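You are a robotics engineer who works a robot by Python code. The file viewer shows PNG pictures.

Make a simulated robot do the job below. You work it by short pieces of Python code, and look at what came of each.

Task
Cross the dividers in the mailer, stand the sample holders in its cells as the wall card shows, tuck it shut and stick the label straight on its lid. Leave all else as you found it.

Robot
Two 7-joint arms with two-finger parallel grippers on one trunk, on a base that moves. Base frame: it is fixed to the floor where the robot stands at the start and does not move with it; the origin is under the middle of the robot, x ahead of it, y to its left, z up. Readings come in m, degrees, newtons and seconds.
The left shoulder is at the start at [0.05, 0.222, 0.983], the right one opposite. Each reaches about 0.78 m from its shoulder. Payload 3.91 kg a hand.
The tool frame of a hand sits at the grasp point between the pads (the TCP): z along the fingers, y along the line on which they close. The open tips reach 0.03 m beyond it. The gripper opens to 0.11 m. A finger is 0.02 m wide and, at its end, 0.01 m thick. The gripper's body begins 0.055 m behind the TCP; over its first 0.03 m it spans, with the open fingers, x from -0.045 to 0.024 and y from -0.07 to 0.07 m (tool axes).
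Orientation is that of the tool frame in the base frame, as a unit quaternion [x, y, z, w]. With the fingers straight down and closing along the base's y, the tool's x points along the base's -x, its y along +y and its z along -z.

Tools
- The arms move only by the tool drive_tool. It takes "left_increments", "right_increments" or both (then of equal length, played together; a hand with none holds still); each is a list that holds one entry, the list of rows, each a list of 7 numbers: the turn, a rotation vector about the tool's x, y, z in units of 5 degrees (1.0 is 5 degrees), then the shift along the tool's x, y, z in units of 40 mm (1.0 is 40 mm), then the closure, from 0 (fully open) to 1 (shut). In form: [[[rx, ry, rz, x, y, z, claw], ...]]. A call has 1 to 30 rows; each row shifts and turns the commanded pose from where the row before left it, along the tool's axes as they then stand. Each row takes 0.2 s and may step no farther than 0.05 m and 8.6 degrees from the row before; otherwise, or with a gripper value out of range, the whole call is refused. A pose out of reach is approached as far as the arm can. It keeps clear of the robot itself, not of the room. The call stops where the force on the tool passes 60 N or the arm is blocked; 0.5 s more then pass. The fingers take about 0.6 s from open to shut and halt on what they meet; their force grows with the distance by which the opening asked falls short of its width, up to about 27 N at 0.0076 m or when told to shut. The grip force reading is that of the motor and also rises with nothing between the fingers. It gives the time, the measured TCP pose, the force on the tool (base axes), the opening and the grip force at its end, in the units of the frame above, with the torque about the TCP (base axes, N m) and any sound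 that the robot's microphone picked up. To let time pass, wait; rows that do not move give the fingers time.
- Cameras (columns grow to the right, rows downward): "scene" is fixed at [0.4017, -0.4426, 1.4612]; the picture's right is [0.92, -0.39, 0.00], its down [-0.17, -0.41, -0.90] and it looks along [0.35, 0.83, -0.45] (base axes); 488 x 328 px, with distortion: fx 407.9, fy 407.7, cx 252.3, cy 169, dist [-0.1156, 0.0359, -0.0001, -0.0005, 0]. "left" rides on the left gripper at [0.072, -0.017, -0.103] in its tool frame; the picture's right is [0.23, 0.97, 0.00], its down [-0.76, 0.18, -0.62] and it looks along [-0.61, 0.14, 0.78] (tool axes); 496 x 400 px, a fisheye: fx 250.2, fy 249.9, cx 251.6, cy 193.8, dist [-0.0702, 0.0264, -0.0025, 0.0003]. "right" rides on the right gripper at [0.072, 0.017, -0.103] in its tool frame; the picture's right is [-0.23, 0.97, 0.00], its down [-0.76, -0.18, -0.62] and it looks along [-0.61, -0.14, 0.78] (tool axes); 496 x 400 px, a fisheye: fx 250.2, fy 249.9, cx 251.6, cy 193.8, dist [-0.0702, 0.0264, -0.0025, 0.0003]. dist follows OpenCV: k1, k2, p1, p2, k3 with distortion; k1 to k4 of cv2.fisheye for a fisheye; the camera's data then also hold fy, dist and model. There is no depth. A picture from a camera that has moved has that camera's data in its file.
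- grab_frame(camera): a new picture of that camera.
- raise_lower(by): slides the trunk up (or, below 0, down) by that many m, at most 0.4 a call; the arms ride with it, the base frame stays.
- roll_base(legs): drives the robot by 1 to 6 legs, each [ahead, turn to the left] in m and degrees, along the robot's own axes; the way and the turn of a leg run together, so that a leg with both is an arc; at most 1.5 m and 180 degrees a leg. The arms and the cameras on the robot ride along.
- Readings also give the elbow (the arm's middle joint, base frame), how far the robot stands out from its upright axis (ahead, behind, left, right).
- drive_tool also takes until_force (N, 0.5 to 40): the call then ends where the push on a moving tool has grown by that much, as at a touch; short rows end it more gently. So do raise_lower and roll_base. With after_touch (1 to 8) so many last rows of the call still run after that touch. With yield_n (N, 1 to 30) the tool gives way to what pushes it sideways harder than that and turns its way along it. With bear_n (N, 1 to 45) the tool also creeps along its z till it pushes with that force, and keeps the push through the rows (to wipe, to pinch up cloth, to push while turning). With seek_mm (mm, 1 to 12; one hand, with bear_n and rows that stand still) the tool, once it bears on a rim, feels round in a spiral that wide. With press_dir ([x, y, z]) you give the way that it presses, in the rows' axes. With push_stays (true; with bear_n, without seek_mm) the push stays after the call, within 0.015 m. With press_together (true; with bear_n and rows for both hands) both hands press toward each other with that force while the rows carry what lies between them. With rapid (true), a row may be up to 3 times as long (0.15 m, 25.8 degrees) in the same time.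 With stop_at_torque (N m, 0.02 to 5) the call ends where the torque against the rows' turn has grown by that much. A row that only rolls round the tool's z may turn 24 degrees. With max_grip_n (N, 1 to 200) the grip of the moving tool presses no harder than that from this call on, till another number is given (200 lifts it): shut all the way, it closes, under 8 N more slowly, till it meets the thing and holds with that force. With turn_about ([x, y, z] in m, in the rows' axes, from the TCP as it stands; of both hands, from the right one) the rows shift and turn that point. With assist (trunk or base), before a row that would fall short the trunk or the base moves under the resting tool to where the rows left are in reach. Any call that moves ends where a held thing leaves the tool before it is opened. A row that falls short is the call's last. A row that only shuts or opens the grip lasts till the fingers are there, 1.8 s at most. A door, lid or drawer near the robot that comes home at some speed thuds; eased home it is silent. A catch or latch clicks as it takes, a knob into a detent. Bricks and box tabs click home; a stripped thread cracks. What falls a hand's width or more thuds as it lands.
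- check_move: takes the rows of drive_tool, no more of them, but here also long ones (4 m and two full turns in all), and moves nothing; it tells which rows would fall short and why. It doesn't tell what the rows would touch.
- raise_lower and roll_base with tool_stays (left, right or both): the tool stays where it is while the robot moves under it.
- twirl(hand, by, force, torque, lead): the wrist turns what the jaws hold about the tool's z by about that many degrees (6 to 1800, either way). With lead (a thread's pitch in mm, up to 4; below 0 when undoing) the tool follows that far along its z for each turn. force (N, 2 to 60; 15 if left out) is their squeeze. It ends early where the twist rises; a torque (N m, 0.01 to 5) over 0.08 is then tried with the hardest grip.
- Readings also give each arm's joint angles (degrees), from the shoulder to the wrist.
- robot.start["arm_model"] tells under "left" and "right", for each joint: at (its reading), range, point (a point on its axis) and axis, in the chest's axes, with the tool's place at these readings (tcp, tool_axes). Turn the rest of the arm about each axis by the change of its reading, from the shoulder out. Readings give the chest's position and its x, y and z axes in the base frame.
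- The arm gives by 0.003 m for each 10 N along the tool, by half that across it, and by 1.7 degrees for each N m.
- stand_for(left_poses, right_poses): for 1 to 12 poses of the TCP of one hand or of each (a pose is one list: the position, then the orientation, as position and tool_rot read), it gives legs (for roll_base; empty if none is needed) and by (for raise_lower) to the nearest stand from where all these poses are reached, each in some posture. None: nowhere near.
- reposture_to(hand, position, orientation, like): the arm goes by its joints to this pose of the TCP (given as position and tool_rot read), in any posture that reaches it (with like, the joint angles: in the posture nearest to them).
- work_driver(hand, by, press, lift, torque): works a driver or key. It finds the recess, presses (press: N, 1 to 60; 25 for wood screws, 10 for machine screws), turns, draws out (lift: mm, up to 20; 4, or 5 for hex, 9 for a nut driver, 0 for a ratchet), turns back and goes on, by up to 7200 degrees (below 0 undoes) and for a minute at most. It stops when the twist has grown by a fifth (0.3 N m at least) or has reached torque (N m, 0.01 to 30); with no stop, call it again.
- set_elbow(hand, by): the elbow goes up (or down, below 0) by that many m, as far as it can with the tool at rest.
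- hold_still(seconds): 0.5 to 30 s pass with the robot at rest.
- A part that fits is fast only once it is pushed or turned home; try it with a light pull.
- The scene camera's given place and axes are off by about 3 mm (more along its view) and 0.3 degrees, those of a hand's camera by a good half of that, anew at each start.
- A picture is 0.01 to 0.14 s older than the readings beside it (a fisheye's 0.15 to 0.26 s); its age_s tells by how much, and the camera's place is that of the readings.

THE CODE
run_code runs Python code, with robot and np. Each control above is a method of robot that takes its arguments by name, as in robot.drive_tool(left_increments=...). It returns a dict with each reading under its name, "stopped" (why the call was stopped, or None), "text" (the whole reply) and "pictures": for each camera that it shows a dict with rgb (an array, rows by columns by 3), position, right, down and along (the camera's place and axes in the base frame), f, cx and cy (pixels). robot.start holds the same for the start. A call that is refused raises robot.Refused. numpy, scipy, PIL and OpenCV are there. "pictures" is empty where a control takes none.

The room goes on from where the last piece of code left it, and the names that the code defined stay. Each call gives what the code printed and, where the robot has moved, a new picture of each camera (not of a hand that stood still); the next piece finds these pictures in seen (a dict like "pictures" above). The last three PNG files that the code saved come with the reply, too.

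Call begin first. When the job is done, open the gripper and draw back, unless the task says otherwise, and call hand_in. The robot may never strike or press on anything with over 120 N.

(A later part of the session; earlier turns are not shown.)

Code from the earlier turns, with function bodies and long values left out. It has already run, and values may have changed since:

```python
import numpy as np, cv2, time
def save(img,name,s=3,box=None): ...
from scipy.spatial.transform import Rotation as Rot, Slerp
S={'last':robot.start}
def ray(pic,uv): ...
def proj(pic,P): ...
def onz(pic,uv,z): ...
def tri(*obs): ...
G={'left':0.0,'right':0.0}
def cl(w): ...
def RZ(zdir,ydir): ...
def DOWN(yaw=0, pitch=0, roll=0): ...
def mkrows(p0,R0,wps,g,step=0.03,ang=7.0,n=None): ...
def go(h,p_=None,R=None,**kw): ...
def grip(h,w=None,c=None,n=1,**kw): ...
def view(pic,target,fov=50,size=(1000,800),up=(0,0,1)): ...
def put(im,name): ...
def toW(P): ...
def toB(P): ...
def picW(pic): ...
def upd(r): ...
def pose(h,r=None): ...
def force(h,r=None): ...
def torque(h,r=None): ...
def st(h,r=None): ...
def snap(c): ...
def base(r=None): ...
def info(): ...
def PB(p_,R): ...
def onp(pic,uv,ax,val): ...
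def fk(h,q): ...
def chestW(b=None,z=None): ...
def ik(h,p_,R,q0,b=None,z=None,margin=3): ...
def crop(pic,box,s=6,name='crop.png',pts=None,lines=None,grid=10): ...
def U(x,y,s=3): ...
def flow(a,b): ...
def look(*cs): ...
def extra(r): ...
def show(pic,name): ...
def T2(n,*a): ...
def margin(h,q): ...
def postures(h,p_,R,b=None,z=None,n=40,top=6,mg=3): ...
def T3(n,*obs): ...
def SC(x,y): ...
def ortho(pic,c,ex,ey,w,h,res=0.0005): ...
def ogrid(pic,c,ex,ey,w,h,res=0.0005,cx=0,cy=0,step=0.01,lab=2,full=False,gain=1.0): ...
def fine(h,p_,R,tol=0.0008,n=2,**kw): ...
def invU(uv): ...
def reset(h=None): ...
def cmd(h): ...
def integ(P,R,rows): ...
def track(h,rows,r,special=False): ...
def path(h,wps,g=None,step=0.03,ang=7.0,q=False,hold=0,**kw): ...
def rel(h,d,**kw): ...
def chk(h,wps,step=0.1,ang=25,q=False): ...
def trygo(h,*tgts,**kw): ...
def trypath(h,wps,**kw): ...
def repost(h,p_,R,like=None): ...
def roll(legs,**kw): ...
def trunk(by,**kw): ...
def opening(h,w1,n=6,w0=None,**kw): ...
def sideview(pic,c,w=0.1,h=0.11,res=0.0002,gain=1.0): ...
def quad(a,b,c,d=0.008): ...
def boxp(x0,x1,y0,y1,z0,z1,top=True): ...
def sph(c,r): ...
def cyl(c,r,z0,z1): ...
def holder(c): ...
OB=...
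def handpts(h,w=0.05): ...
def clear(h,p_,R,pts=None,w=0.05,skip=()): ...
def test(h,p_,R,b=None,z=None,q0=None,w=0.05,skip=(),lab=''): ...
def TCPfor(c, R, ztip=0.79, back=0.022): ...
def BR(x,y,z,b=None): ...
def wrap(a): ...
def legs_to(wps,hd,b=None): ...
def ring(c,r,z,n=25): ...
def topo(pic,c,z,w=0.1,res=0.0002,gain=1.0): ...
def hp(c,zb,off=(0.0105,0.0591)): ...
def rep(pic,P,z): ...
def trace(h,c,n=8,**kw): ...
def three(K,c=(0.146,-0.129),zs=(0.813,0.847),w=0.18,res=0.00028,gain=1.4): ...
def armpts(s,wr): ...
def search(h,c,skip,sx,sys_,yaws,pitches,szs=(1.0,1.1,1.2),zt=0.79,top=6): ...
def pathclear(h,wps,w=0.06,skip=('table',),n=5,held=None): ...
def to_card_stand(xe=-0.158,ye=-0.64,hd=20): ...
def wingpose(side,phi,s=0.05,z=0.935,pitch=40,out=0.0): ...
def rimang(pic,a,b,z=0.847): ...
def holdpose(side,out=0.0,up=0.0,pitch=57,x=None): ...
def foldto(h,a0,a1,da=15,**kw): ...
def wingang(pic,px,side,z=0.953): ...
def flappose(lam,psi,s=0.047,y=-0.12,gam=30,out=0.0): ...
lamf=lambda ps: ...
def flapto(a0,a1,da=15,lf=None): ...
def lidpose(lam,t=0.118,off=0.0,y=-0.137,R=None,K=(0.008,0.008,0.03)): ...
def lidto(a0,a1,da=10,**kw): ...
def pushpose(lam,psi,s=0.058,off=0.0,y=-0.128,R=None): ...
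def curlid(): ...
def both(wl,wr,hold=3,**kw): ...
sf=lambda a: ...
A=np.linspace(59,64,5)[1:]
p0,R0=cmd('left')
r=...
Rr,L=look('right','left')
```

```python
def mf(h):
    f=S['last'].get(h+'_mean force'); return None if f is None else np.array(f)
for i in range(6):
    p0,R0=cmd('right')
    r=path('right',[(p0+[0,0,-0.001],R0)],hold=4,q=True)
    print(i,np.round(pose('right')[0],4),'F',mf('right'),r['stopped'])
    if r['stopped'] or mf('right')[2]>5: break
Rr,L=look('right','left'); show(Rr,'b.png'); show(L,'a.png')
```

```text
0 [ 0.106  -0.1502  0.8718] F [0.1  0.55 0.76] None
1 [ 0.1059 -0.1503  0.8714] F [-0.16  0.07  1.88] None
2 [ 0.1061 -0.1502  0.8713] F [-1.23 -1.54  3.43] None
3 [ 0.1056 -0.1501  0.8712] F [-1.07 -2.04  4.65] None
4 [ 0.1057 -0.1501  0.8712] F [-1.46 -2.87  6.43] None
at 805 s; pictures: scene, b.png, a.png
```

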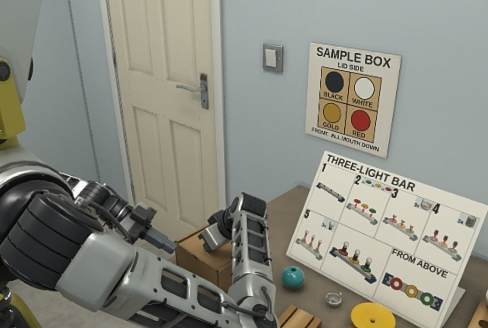

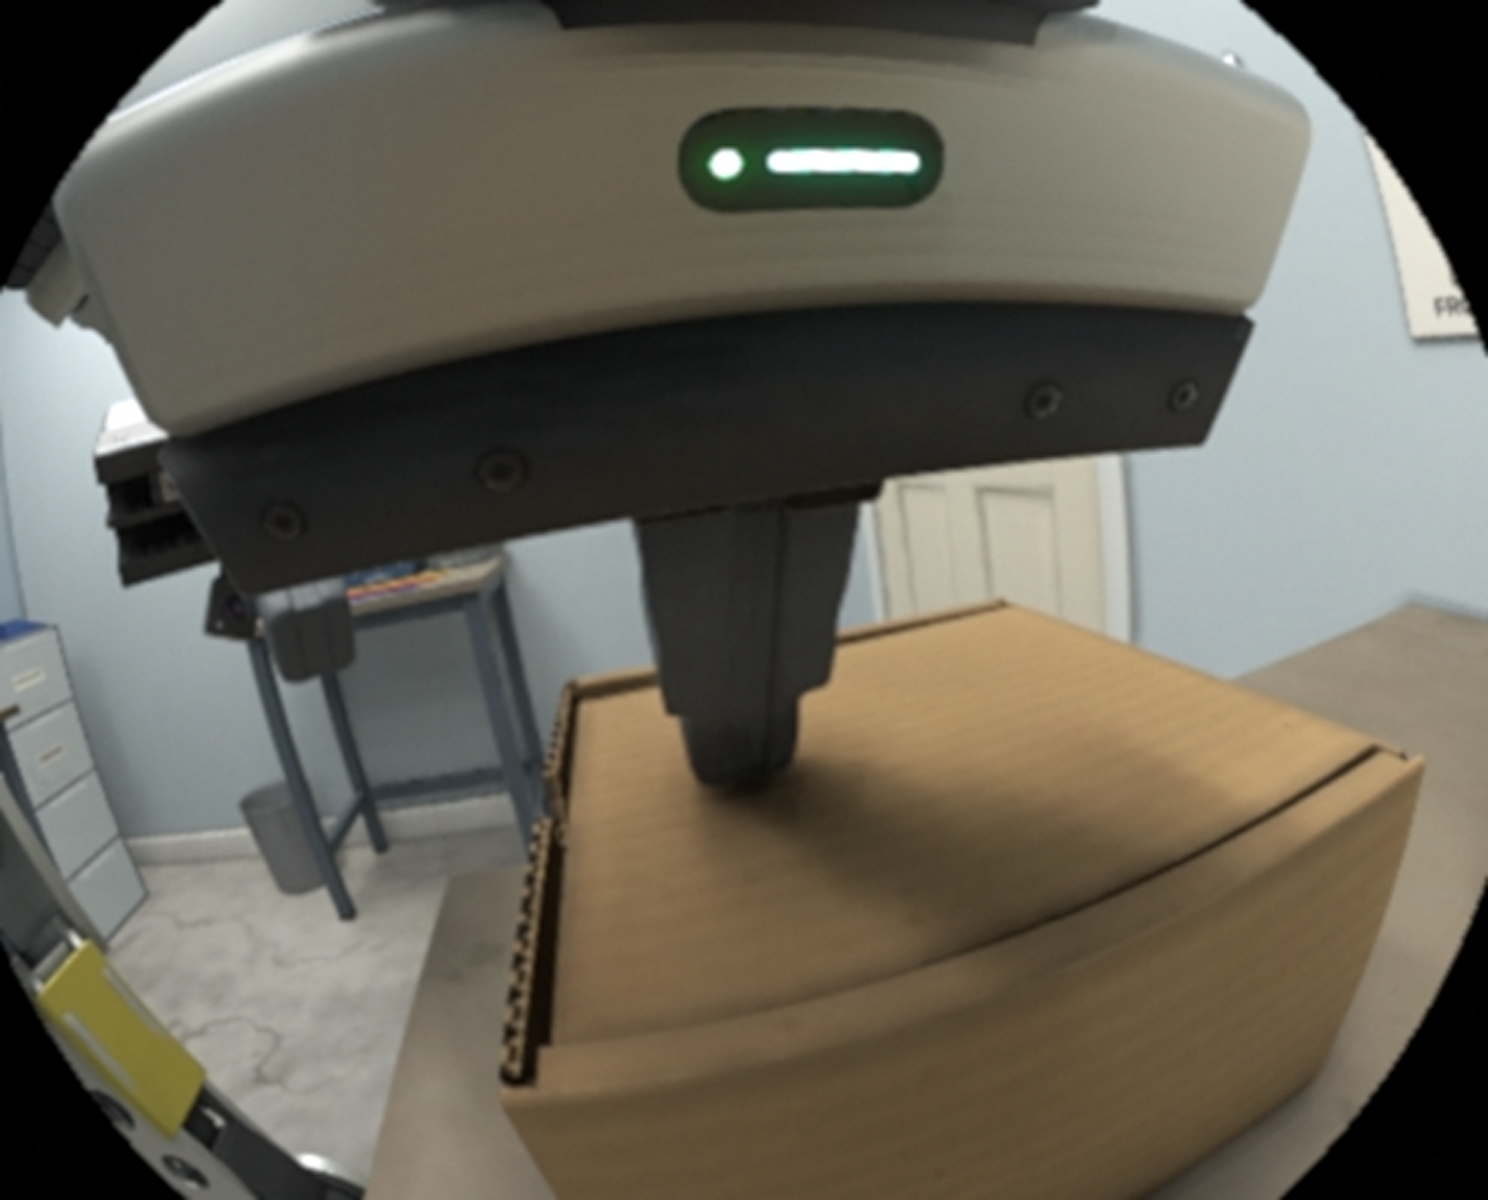

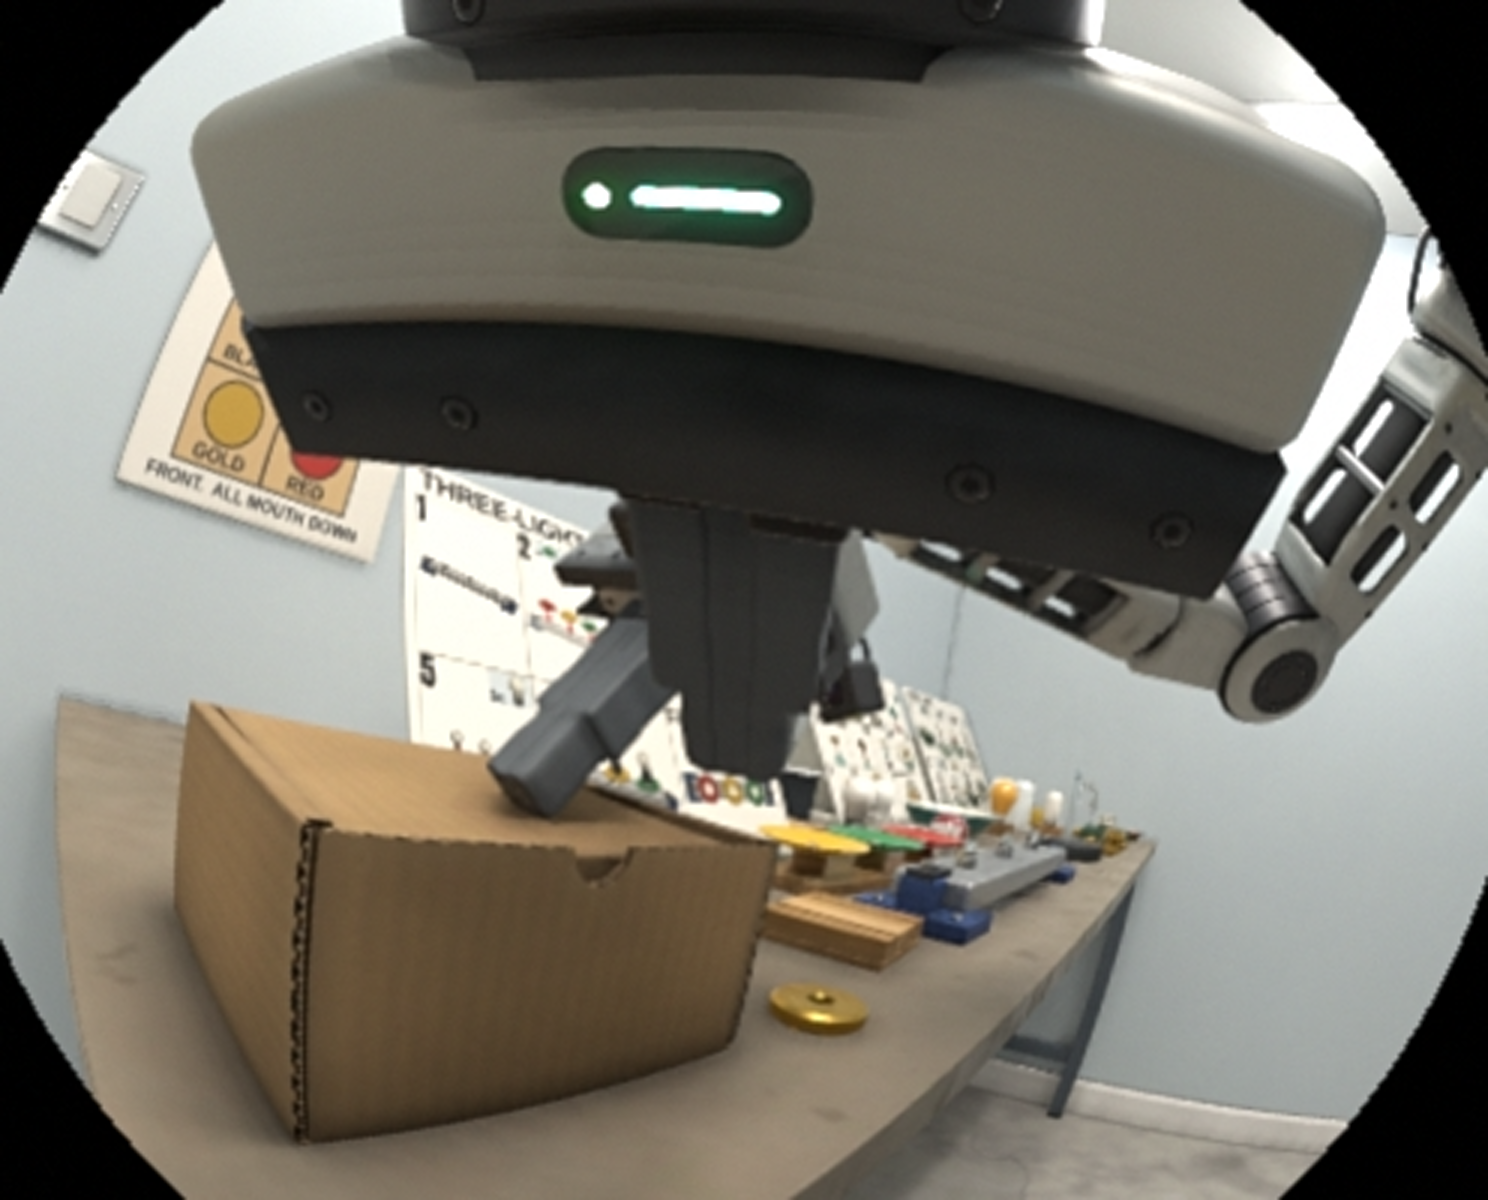

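```python
ims=[]
p0,R0=cmd('right')
for z in (0.876,0.882,0.895):
    r=path('right',[((p0[0],p0[1],z),R0)],step=0.002,hold=4,q=True); print(np.round(pose('right')[0],4),mf('right'))
    L=look('left'); ims.append(L['rgb'][::-1,::-1][190:330,40:280])
put(np.vstack(ims).repeat(3,0).repeat(3,1),'a.png')
Rr=look('right'); show(Rr,'b.png')
```

```text
[ 0.1059 -0.1493  0.876 ] [-0.04 -0.23  0.18]
[ 0.1068 -0.1486  0.883 ] [-0.22  0.07 -0.07]
[ 0.1068 -0.1495  0.8949] [-0.1   0.15 -0.02]
at 813 s; pictures: scene, right, a.png, b.png
```

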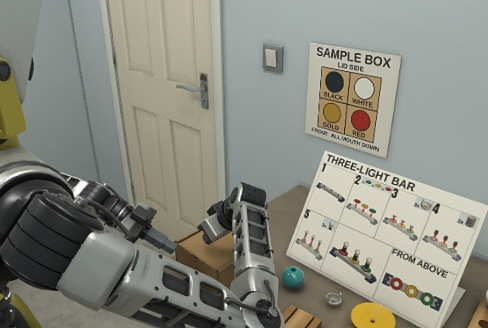

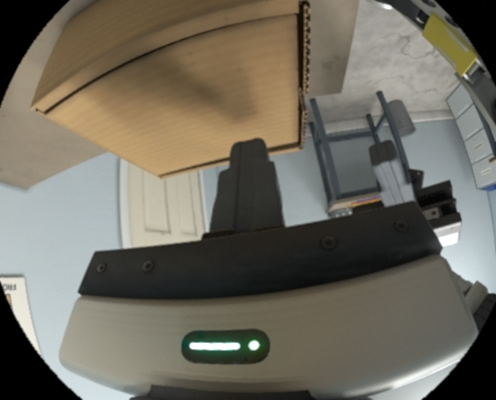

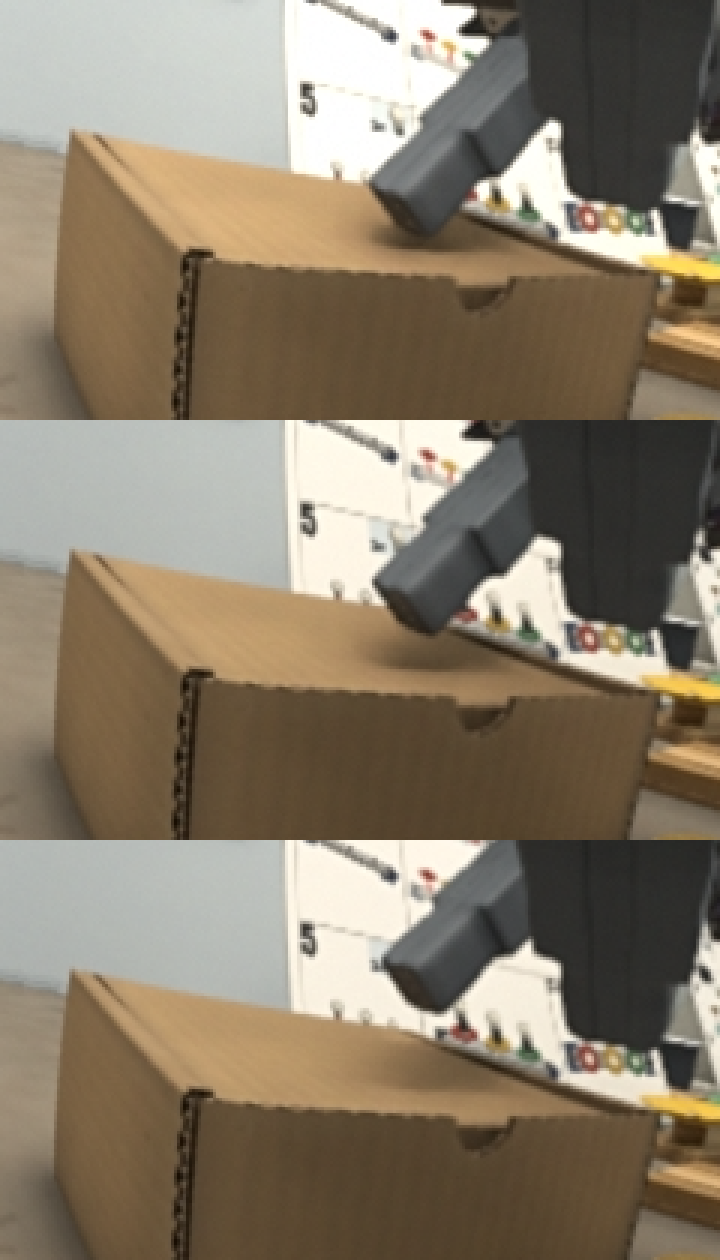

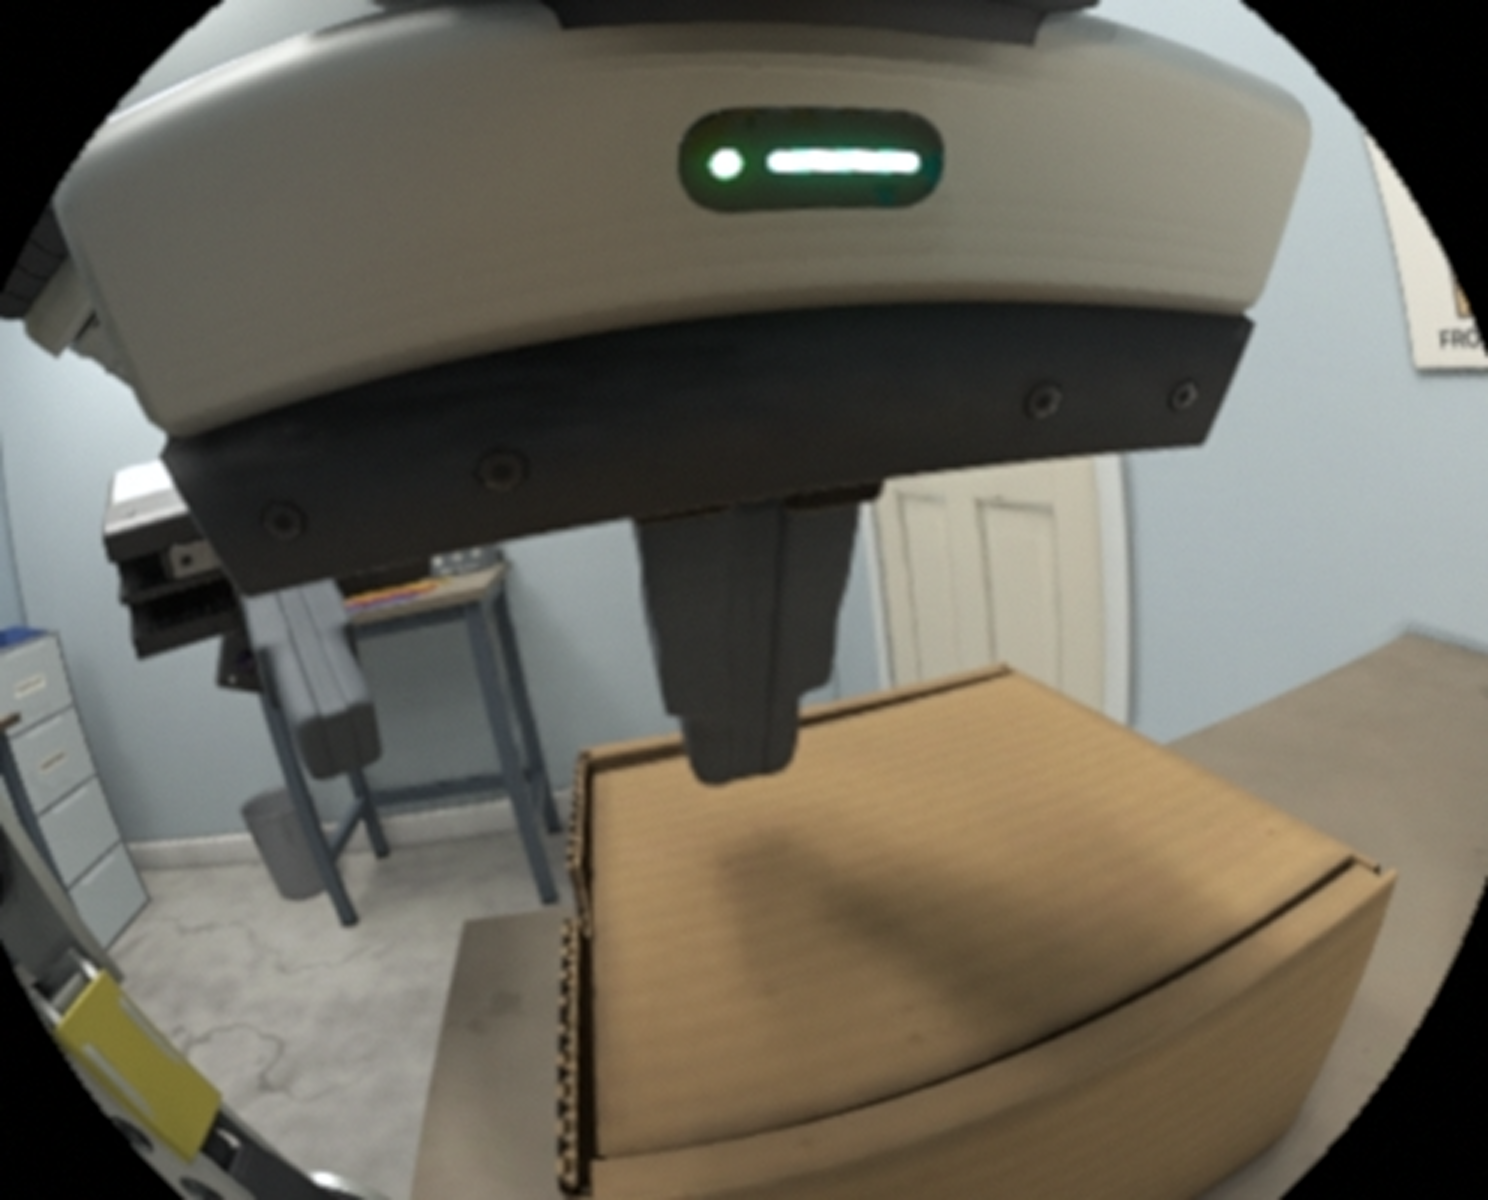

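```python
trypath('left',[((0.0,-0.03,0.98),DOWN(-45,45)),((0.0,0.08,1.10),DOWN(-20,30))],g=0.0,max_grip_n=30)
trypath('right',[((0.12,-0.16,0.95),DOWN(70,30)),((0.17,-0.134,0.97),DOWN(0,12))],g=0.0,max_grip_n=30)
Rt=look('right'); show(Rt,'b.png')
put(ogrid(Rt,(0.143,-0.134,0.8445),(0,-1,0),(1,0,0),0.22,0.2,0.00022,0.134,0.143,step=0.005,lab=4,gain=1.2),'a.png')
```

```text
left hand would fall short: row 2, 3, 4 (row 2: joint 4 at its end (1 is at the shoulder); short by 0.026 m and 5.0 degrees; the last pose is in reach with the trunk moved by -0.05 m; with assist the robot looks for a place from which the rows are in reach)
Traceback (most recent call last):
  File "code133", line 1, in <module>
    trypath('left',[((0.0,-0.03,0.98),DOWN(-45,45)),((0.0,0.08,1.10),DOWN(-20,30))],g=0.0,max_grip_n=30)
    ~~~~~~~^^^^^^^^^^^^^^^^^^^^^^^^^^^^^^^^^^^^^^^^^^^^^^^^^^^^^^^^^^^^^^^^^^^^^^^^^^^^^^^^^^^^^^^^^^^^^
  File "code34", line 48, in trypath
    raise Exception('NOT MOVED')
Exception: NOT MOVED
at 813 s; pictures: scene
```

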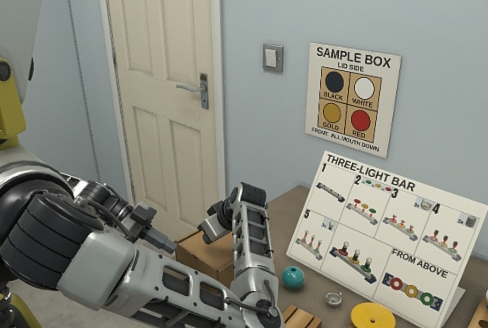

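```python
trypath('left',[((0.04,-0.03,0.96),DOWN(-55,45)),((0.07,0.09,1.06),DOWN(-25,20))],g=0.0,max_grip_n=30)
trypath('right',[((0.12,-0.16,0.95),DOWN(70,30)),((0.17,-0.134,0.97),DOWN(0,12))],g=0.0,max_grip_n=30)
Rt=look('right'); show(Rt,'b.png')
put(ogrid(Rt,(0.143,-0.134,0.8445),(0,-1,0),(1,0,0),0.22,0.2,0.00022,0.134,0.143,step=0.005,lab=4,gain=1.2),'a.png')
```

```text
left t815.4 p [0.0686 0.0903 1.0593] z [ 0.309 -0.144 -0.94 ] y [ 0.422  0.906 -0.   ] F [0.4 0.1 0.4] T [ 0.02 -0.01 -0.01] w 0.1099 gf 0.0 
right t818.8 p [ 0.1694 -0.1341  0.9696] z [ 0.212  0.003 -0.977] y [-0.004  1.     0.002] F [ 1.1  0.4 -0.2] T [-0.    0.02  0.03] w 0.1102 gf 0.2
at 819 s; pictures: scene, right, left, b.png, a.png
```

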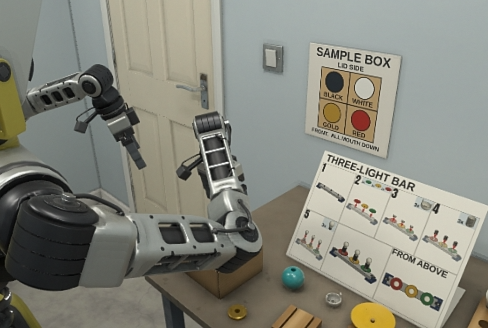

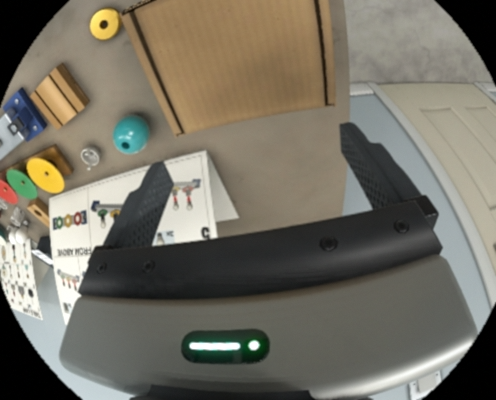

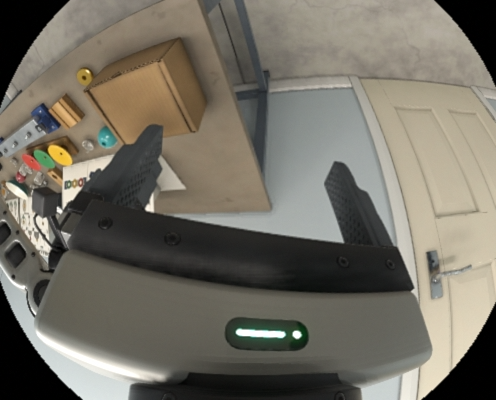

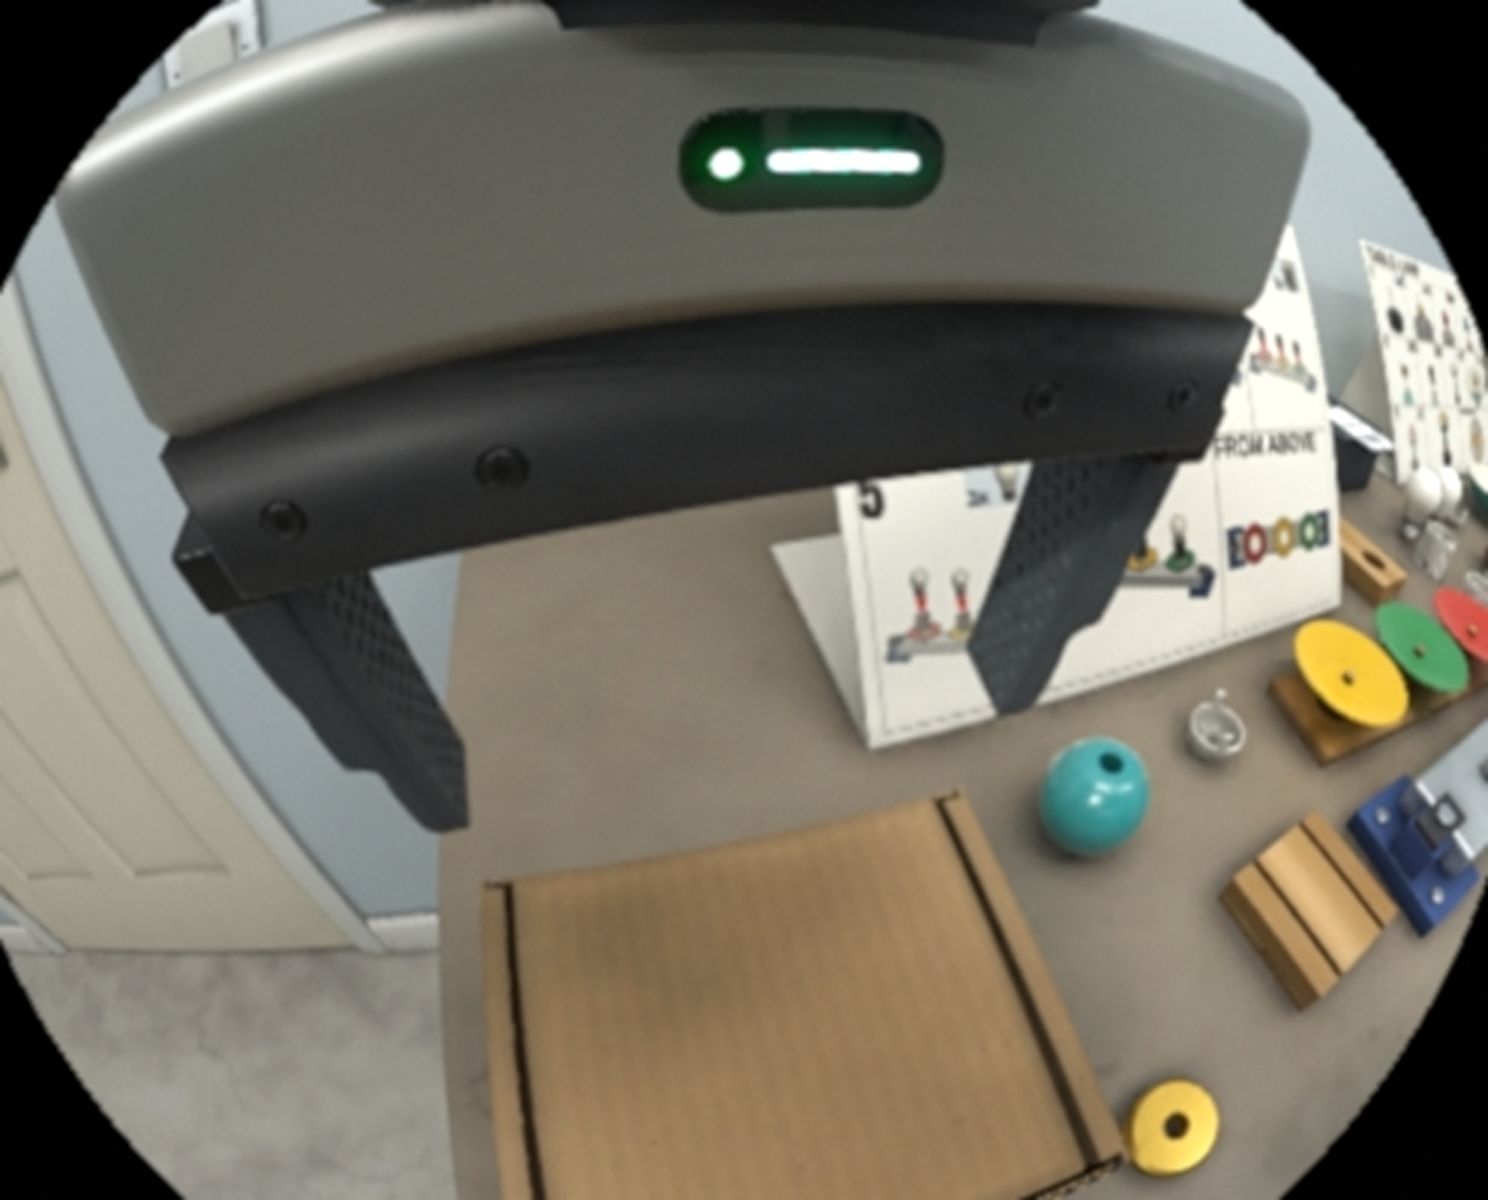

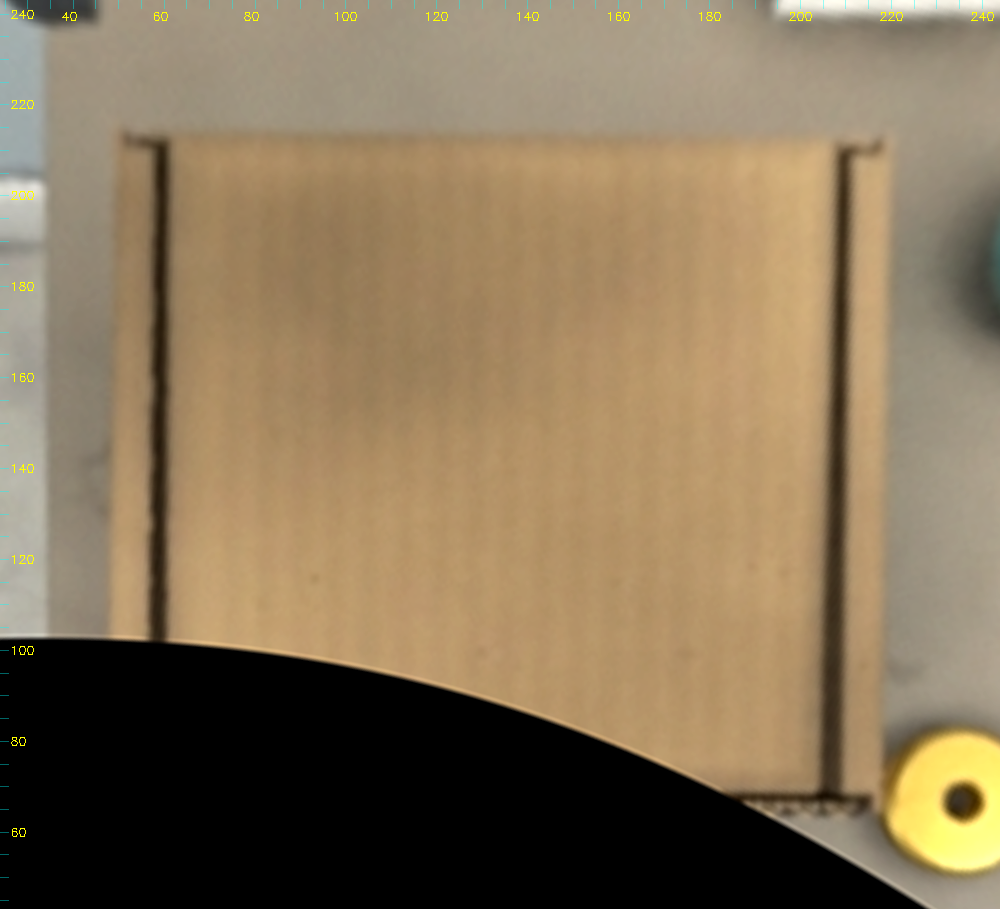

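```python
for k,v in OB.items():
    v=np.array(v); print(k,v.shape,v.min(0).round(3),v.max(0).round(3))
```

```text
wall (6321, 3) [ 0.645 -1.4    0.76 ] [0.645 0.8   1.4  ]
table (5588, 3) [ 0.   -1.9   0.76] [ 0.645 -0.005  0.76 ]
card (5063, 3) [ 0.302 -0.643  0.762] [ 0.446 -0.229  1.027]
card2 (1976, 3) [ 0.447 -1.42   0.762] [ 0.59  -1.005  1.027]
disp (825, 3) [ 0.443 -0.917  0.76 ] [ 0.555 -0.799  0.835]
label (40, 3) [ 0.416 -0.889  0.835] [ 0.45  -0.828  0.835]
bulb (300, 3) [ 0.425 -0.738  0.796] [ 0.473 -0.69   0.844]
bulb2 (300, 3) [ 0.335 -0.892  0.795] [ 0.382 -0.844  0.843]
bulb3 (300, 3) [ 0.334 -0.956  0.795] [ 0.382 -0.908  0.843]
wood (384, 3) [ 0.295 -0.75   0.76 ] [ 0.48  -0.69   0.778]
socks (794, 3) [ 0.2  -0.95  0.76] [ 0.32 -0.8   0.81]
discs (1372, 3) [ 0.17 -0.8   0.76] [ 0.28 -0.47  0.81]
bar (2373, 3) [ 0.06 -1.    0.76] [ 0.16 -0.45  0.83]
teal (300, 3) [ 0.203 -0.331  0.759] [ 0.251 -0.283  0.806]
lamp (576, 3) [ 0.075 -1.255  0.76 ] [ 0.42 -1.09  0.96]
box (1324, 3) [ 0.073 -0.209  0.76 ] [ 0.217 -0.044  0.847]
lid (1031, 3) [ 0.216 -0.27   0.847] [0.218 0.018 1.06 ]
strut (1065, 3) [ 0.33  -0.575  0.76 ] [ 0.485 -0.3    0.96 ]
at 819 s; pictures: none, as the robot has not moved
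```

```python
OB['lid']=np.array([[x,y,0.845] for x in np.arange(0.07,0.216,0.008) for y in np.arange(-0.218,-0.05,0.008)])
def LROT(th,ph,yaw=0):
    T=Rot.from_euler('z',yaw,degrees=True)*Rot.from_euler('y',th,degrees=True); f=np.radians(ph)
    return RZ(T.apply([np.cos(f),np.sin(f),0]),T.apply([0,0,1]))
def tipto(tip,R): return np.array(tip,float)-R.apply([0,0,0.03]),R
q0=np.array(S['last']['left_joint angles'])
for th,ph in ((10,-25),(15,-20),(15,-30),(20,-15),(20,-25),(25,-15),(30,-10),(35,0)):
    R=LROT(th,ph); p,_=tipto((0.432,-0.848,0.834),R)
    test('left',p,R,b=(-0.22,-0.92,0),z=1.10,q0=[50,30,-80,90,0,-50,0],w=0.016,skip=('label','disp'),lab='%d %d'%(th,ph))
print()
for b,z in (((-0.38,-0.2,0),1.18),((-0.42,-0.2,0),1.1),((-0.42,-0.25,0),1.05)):
  for th,ph in ((20,-25),(25,-20)):
    R=LROT(th,ph); p,_=tipto((0.111,-0.124,0.857),R)
    test('left',p,R,b=b,z=z,q0=[50,30,-80,90,0,-50,0],w=0.01,skip=('lid',),lab='%d %d'%(th,ph))
```

```text
10 -25 left [ 0.405 -0.835  0.839] err 0.000 0 q [ 48.  31. -71.  81. -34. -21.   8.] m54 el [ 0.03 -0.56  0.93] [(1, 'socks'), (11, 'bulb2'), (15, 'discs')]
15 -20 left [ 0.405 -0.838  0.841] err 0.000 0 q [ 54.  31. -77.  84. -19. -31.   1.] m54 el [ 0.05 -0.56  0.95] [(1, 'socks'), (9, 'bulb2'), (20, 'discs')]
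15 -30 left [ 0.407 -0.833  0.841] err 0.000 0 q [ 52.  33. -74.  81. -19. -14.  -1.] m56 el [ 0.04 -0.55  0.95] [(2, 'socks'), (17, 'discs'), (19, 'bulb2')]
20 -15 left [ 0.405 -0.84   0.844] err 0.000 0 q [ 57.  30. -80.  86.  -8. -40.  -5.] m53 el [ 0.06 -0.57  0.96] [(5, 'socks'), (6, 'bulb2'), (23, 'discs')]
20 -25 left [ 0.406 -0.835  0.843] err 0.000 0 q [ 58.  33. -79.  84.  -5. -24.  -6.] m56 el [ 0.05 -0.55  0.96] [(5, 'socks'), (15, 'bulb2'), (23, 'discs')]
25 -15 left [ 0.406 -0.84   0.846] err 0.000 0 q [ 60.  30. -81.  86.   3. -41. -10.] m53 el [ 0.06 -0.57  0.97] [(9, 'bulb2'), (13, 'socks'), (31, 'discs')]
30 -10 left [ 0.406 -0.843  0.849] err 0.000 0 q [ 63.  27. -81.  86.  11. -49. -14.] m50 el [ 0.08 -0.58  0.98] [(9, 'bulb2'), (21, 'socks'), (41, 'discs')]
35 0 left [ 0.407 -0.848  0.851] err 0.000 0 q [ 66.  21. -81.  82.  15. -63. -15.] m44 el [ 0.09 -0.61  0.99] [(9, 'bulb2'), (29, 'socks'), (40, 'bulb3')]

20 -25 left [ 0.085 -0.111  0.866] err 0.000 0 q [ 37.  46. -81. 111. -33. -41.   8.] m33 el [-0.19  0.22  1.01] [(3, 'box'), (67, 'table'), (999, 'bar')]
25 -20 left [ 0.085 -0.114  0.869] err 0.000 0 q [ 41.  44. -83. 114. -21. -49.   3.] m30 el [-0.18  0.21  1.01] [(5, 'box'), (77, 'table'), (999, 'bar')]
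20 -25 left [ 0.085 -0.111  0.866] err 0.000 0 q [ 51.  47. -80. 116. -12. -42.  -3.] m28 el [-0.2   0.23  0.97] [(3, 'box'), (67, 'table'), (999, 'bar')]
25 -20 left [ 0.085 -0.114  0.869] err 0.000 0 q [ 54.  45. -81. 117.  -2. -52.  -6.] m27 el [-0.19  0.22  0.97] [(5, 'box'), (77, 'table'), (999, 'bar')]
20 -25 left [ 0.085 -0.111  0.866] err 0.000 0 q [ 57.  58. -78. 122.  -0. -38.  -7.] m22 el [-0.22  0.22  0.96] [(3, 'box'), (67, 'table'), (999, 'bar')]
25 -20 left [ 0.085 -0.114  0.869] err 0.000 0 q [ 60.  56. -78. 123.   9. -48. -11.] m21 el [-0.21  0.21  0.96] [(5, 'box'), (77, 'table'), (999, 'bar')]
at 819 s; pictures: none, as the robot has not moved
```

```python
trypath('right',[((0.12,-0.25,1.08),DOWN(0,5)),(BR(0.36,-0.2,1.13),DOWN(0,0))])
trypath('left',[(BR(0.36,0.2,1.13),DOWN(0,0))])
info()
Lg=legs_to([(-0.35,-0.92)],0); print(Lg)
roll(Lg); info()
Sc=look('scene'); save(Sc['rgb'],'c.png',2)
```

```text
right t821.9 p [ 0.0222 -0.3242  1.1286] z [ 0.002  0.002 -1.   ] y [-0.004  1.     0.002] F [ 0.4 -0.1 -0.8] T [-0.01  0.01  0.03] w 0.1102 gf 0.0 
left t823.5 p [0.0276 0.0753 1.1289] z [ 0.006 -0.001 -1.   ] y [ 0.001  1.    -0.001] F [ 0.2 -0.1  0.4] T [ 0.05 -0.02  0.01] w 0.1099 gf 0.1 
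base [-0.3359 -0.1207 -0.6   ] chest z 1.1812 out [0.406, 0.293, 0.51, 0.511] trunk [-0.425, 0.058]
left t823.5 p [0.0276 0.0753 1.1289] z [ 0.006 -0.001 -1.   ] y [ 0.001  1.    -0.001] F [ 0.2 -0.1  0.4] T [ 0.05 -0.02  0.01] w 0.1099 gf 0.1 
    joints [98.9, 51.8, -72.1, 117.1, 106.8, -109.2, 69.6] elbow [-0.0878  0.3194  1.2164]
right t823.5 p [ 0.0226 -0.3236  1.1298] z [ 0.002 -0.    -1.   ] y [-0.004  1.    -0.   ] F [-0.1  0.9  0.2] T [ 0.01 -0.    0.  ] w 0.1102 gf 0.1 
    joints [105.5, 52.8, -79.6, 117.0, 109.1, -105.5, 66.8] elbow [-0.1028 -0.5728  1.2348]
[[0, np.float64(-90.40866646428255)], [np.float64(0.7994733855472612), 0], [0, np.float64(91.00866646428256)]]
base [-0.3488 -0.9172 -1.2   ]
base [-0.3488 -0.9172 -1.2   ] chest z 1.1813 out [0.406, 0.293, 0.509, 0.511] trunk [-0.423, 0.06]
left t835.4 p [ 0.0172 -0.7232  1.1268] z [ 0.002  0.002 -1.   ] y [0.011 1.    0.002] F [0.2 0.2 0. ] T [-0.01  0.01 -0.01] w 0.1099 gf 0.1 
    joints [98.9, 51.6, -72.0, 116.9, 106.8, -109.4, 69.5] elbow [-0.0944 -0.4752  1.2162]
right t835.4 p [ 0.0066 -1.1197  1.1295] z [ 0.     0.002 -1.   ] y [0.005 1.    0.002] F [-0.3  0.1  0.8] T [-0.02  0.01  0.01] w 0.1102 gf 0.2 
    joints [105.3, 52.7, -79.6, 117.1, 109.0, -105.4, 67.0] elbow [-0.1219 -1.3664  1.235 ]
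at 836 s; pictures: scene, right, left, c.png
```

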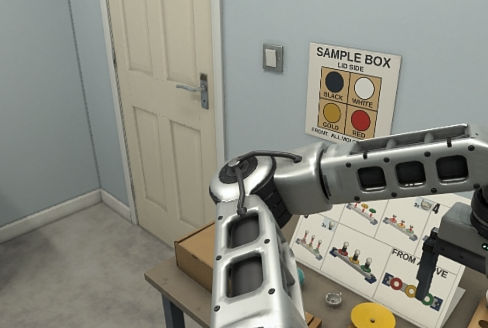

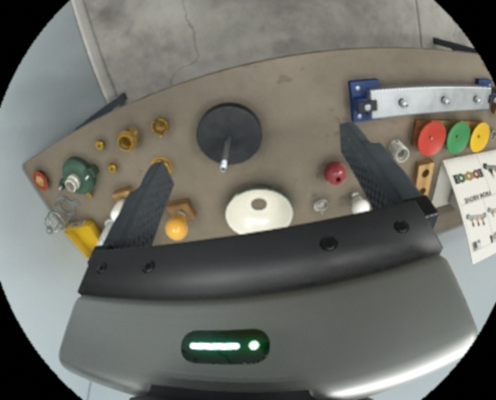

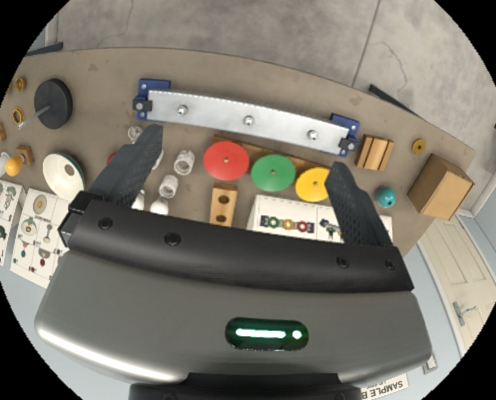

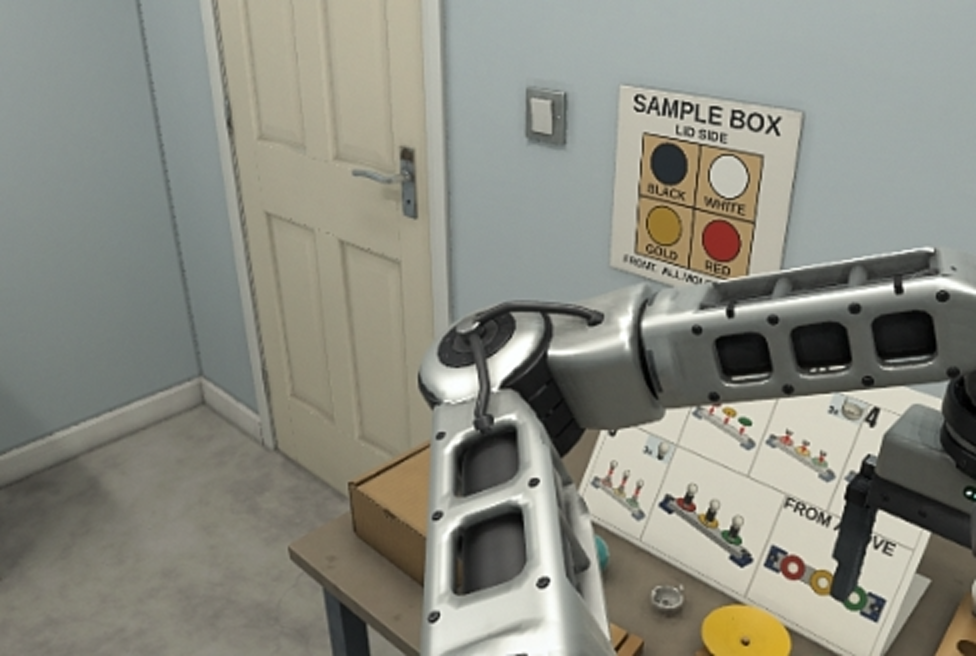

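```python
roll([[0.13,0]]); trunk(1.11-S['last']['chest position'][2]); info()
wl=[((0.36,-0.80,1.0),DOWN(-20,35))]; wr=[((0.20,-1.05,1.08),DOWN(15,15)),((0.36,-0.95,0.98),DOWN(35,40))]
pathclear('left',wl,0.11,()); pathclear('right',wr,0.11,()); chk('left',wl); chk('right',wr)
```

```text
base [-0.2214 -0.9154 -1.1   ]
chest z 1.1127
base [-0.2208 -0.9153 -1.1   ] chest z 1.1127 out [0.406, 0.293, 0.51, 0.511] trunk [-0.352, 0.131]
left t838.9 p [ 0.1415 -0.7235  1.0576] z [ 0.002  0.002 -1.   ] y [0.009 1.    0.002] F [0.  0.3 0.1] T [0.02 0.02 0.03] w 0.1099 gf 0.0 
    joints [98.3, 51.6, -71.6, 117.0, 106.5, -109.5, 69.6] elbow [ 0.0308 -0.4768  1.148 ]
right t838.9 p [ 0.1321 -1.1215  1.0592] z [ 0.004  0.001 -1.   ] y [0.003 1.    0.001] F [ 0.2  0.4 -1. ] T [-0.01  0.02  0.05] w 0.1102 gf 0.0 
    joints [104.8, 52.8, -79.2, 117.3, 108.7, -105.4, 67.1] elbow [ 0.0068 -1.3692  1.1669]
  seg [ 0.36 -0.8   1.  ] min (100, 'card') err 0.0 q [ 86.  36. -77.  92.  67. -73.  37.]
  seg [ 0.2  -1.05  1.08] min (74, 'lamp') err 0.0 q [105.  40. -78. 109.  96. -97.  55.]
  seg [ 0.36 -0.95  0.98] min (102, 'lamp') err 0.0 q [ 87.  26. -84.  86.  69. -59.  29.]
every row is in reach
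every row is in reach
at 839 s; pictures: scene, right, left
```

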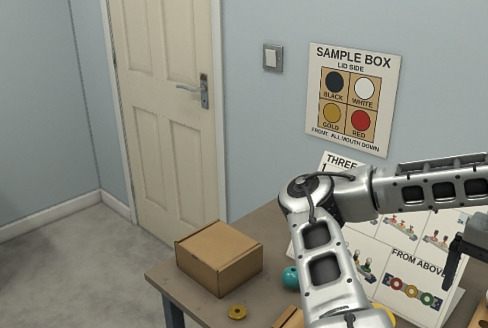

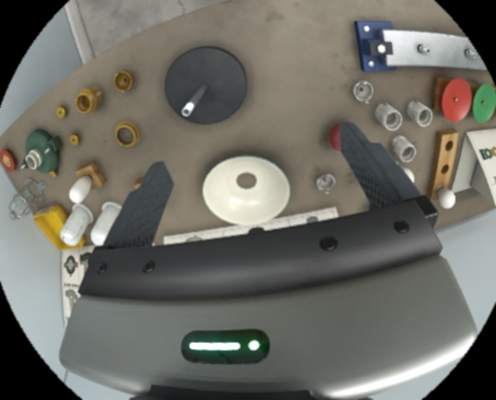

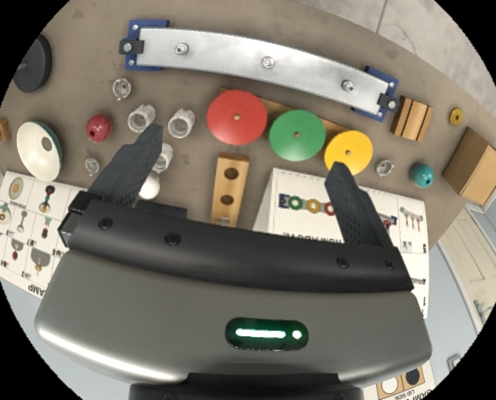

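```python
trypath('left',[((0.39,-0.79,0.97),DOWN(-20,35))])
trypath('right',[((0.20,-1.05,1.09),DOWN(15,15)),((0.37,-0.975,0.97),DOWN(40,40))])
L,Rr=look('left','right'); show(L,'a.png'); show(Rr,'b.png')
put(np.hstack([ogrid(K,(0.44,-0.858,0.835),(0,-1,0),(1,0,0),0.2,0.24,0.0003,0.858,0.44,step=0.005,lab=4) for K in (L,Rr)]),'c.png')
```

```text
left t841.4 p [ 0.389  -0.7901  0.9692] z [ 0.538 -0.198 -0.82 ] y [ 0.344  0.939 -0.001] F [0.3 0.1 0.3] T [0.03 0.03 0.  ] w 0.1099 gf 0.0 
right t844.4 p [ 0.3702 -0.9753  0.9674] z [ 0.493  0.408 -0.768] y [-0.641  0.767 -0.003] F [-0.3 -0.2 -0.4] T [-0.01 -0.03  0.03] w 0.1102 gf 0.0
at 845 s; pictures: scene, right, left, a.png, b.png, c.png
```

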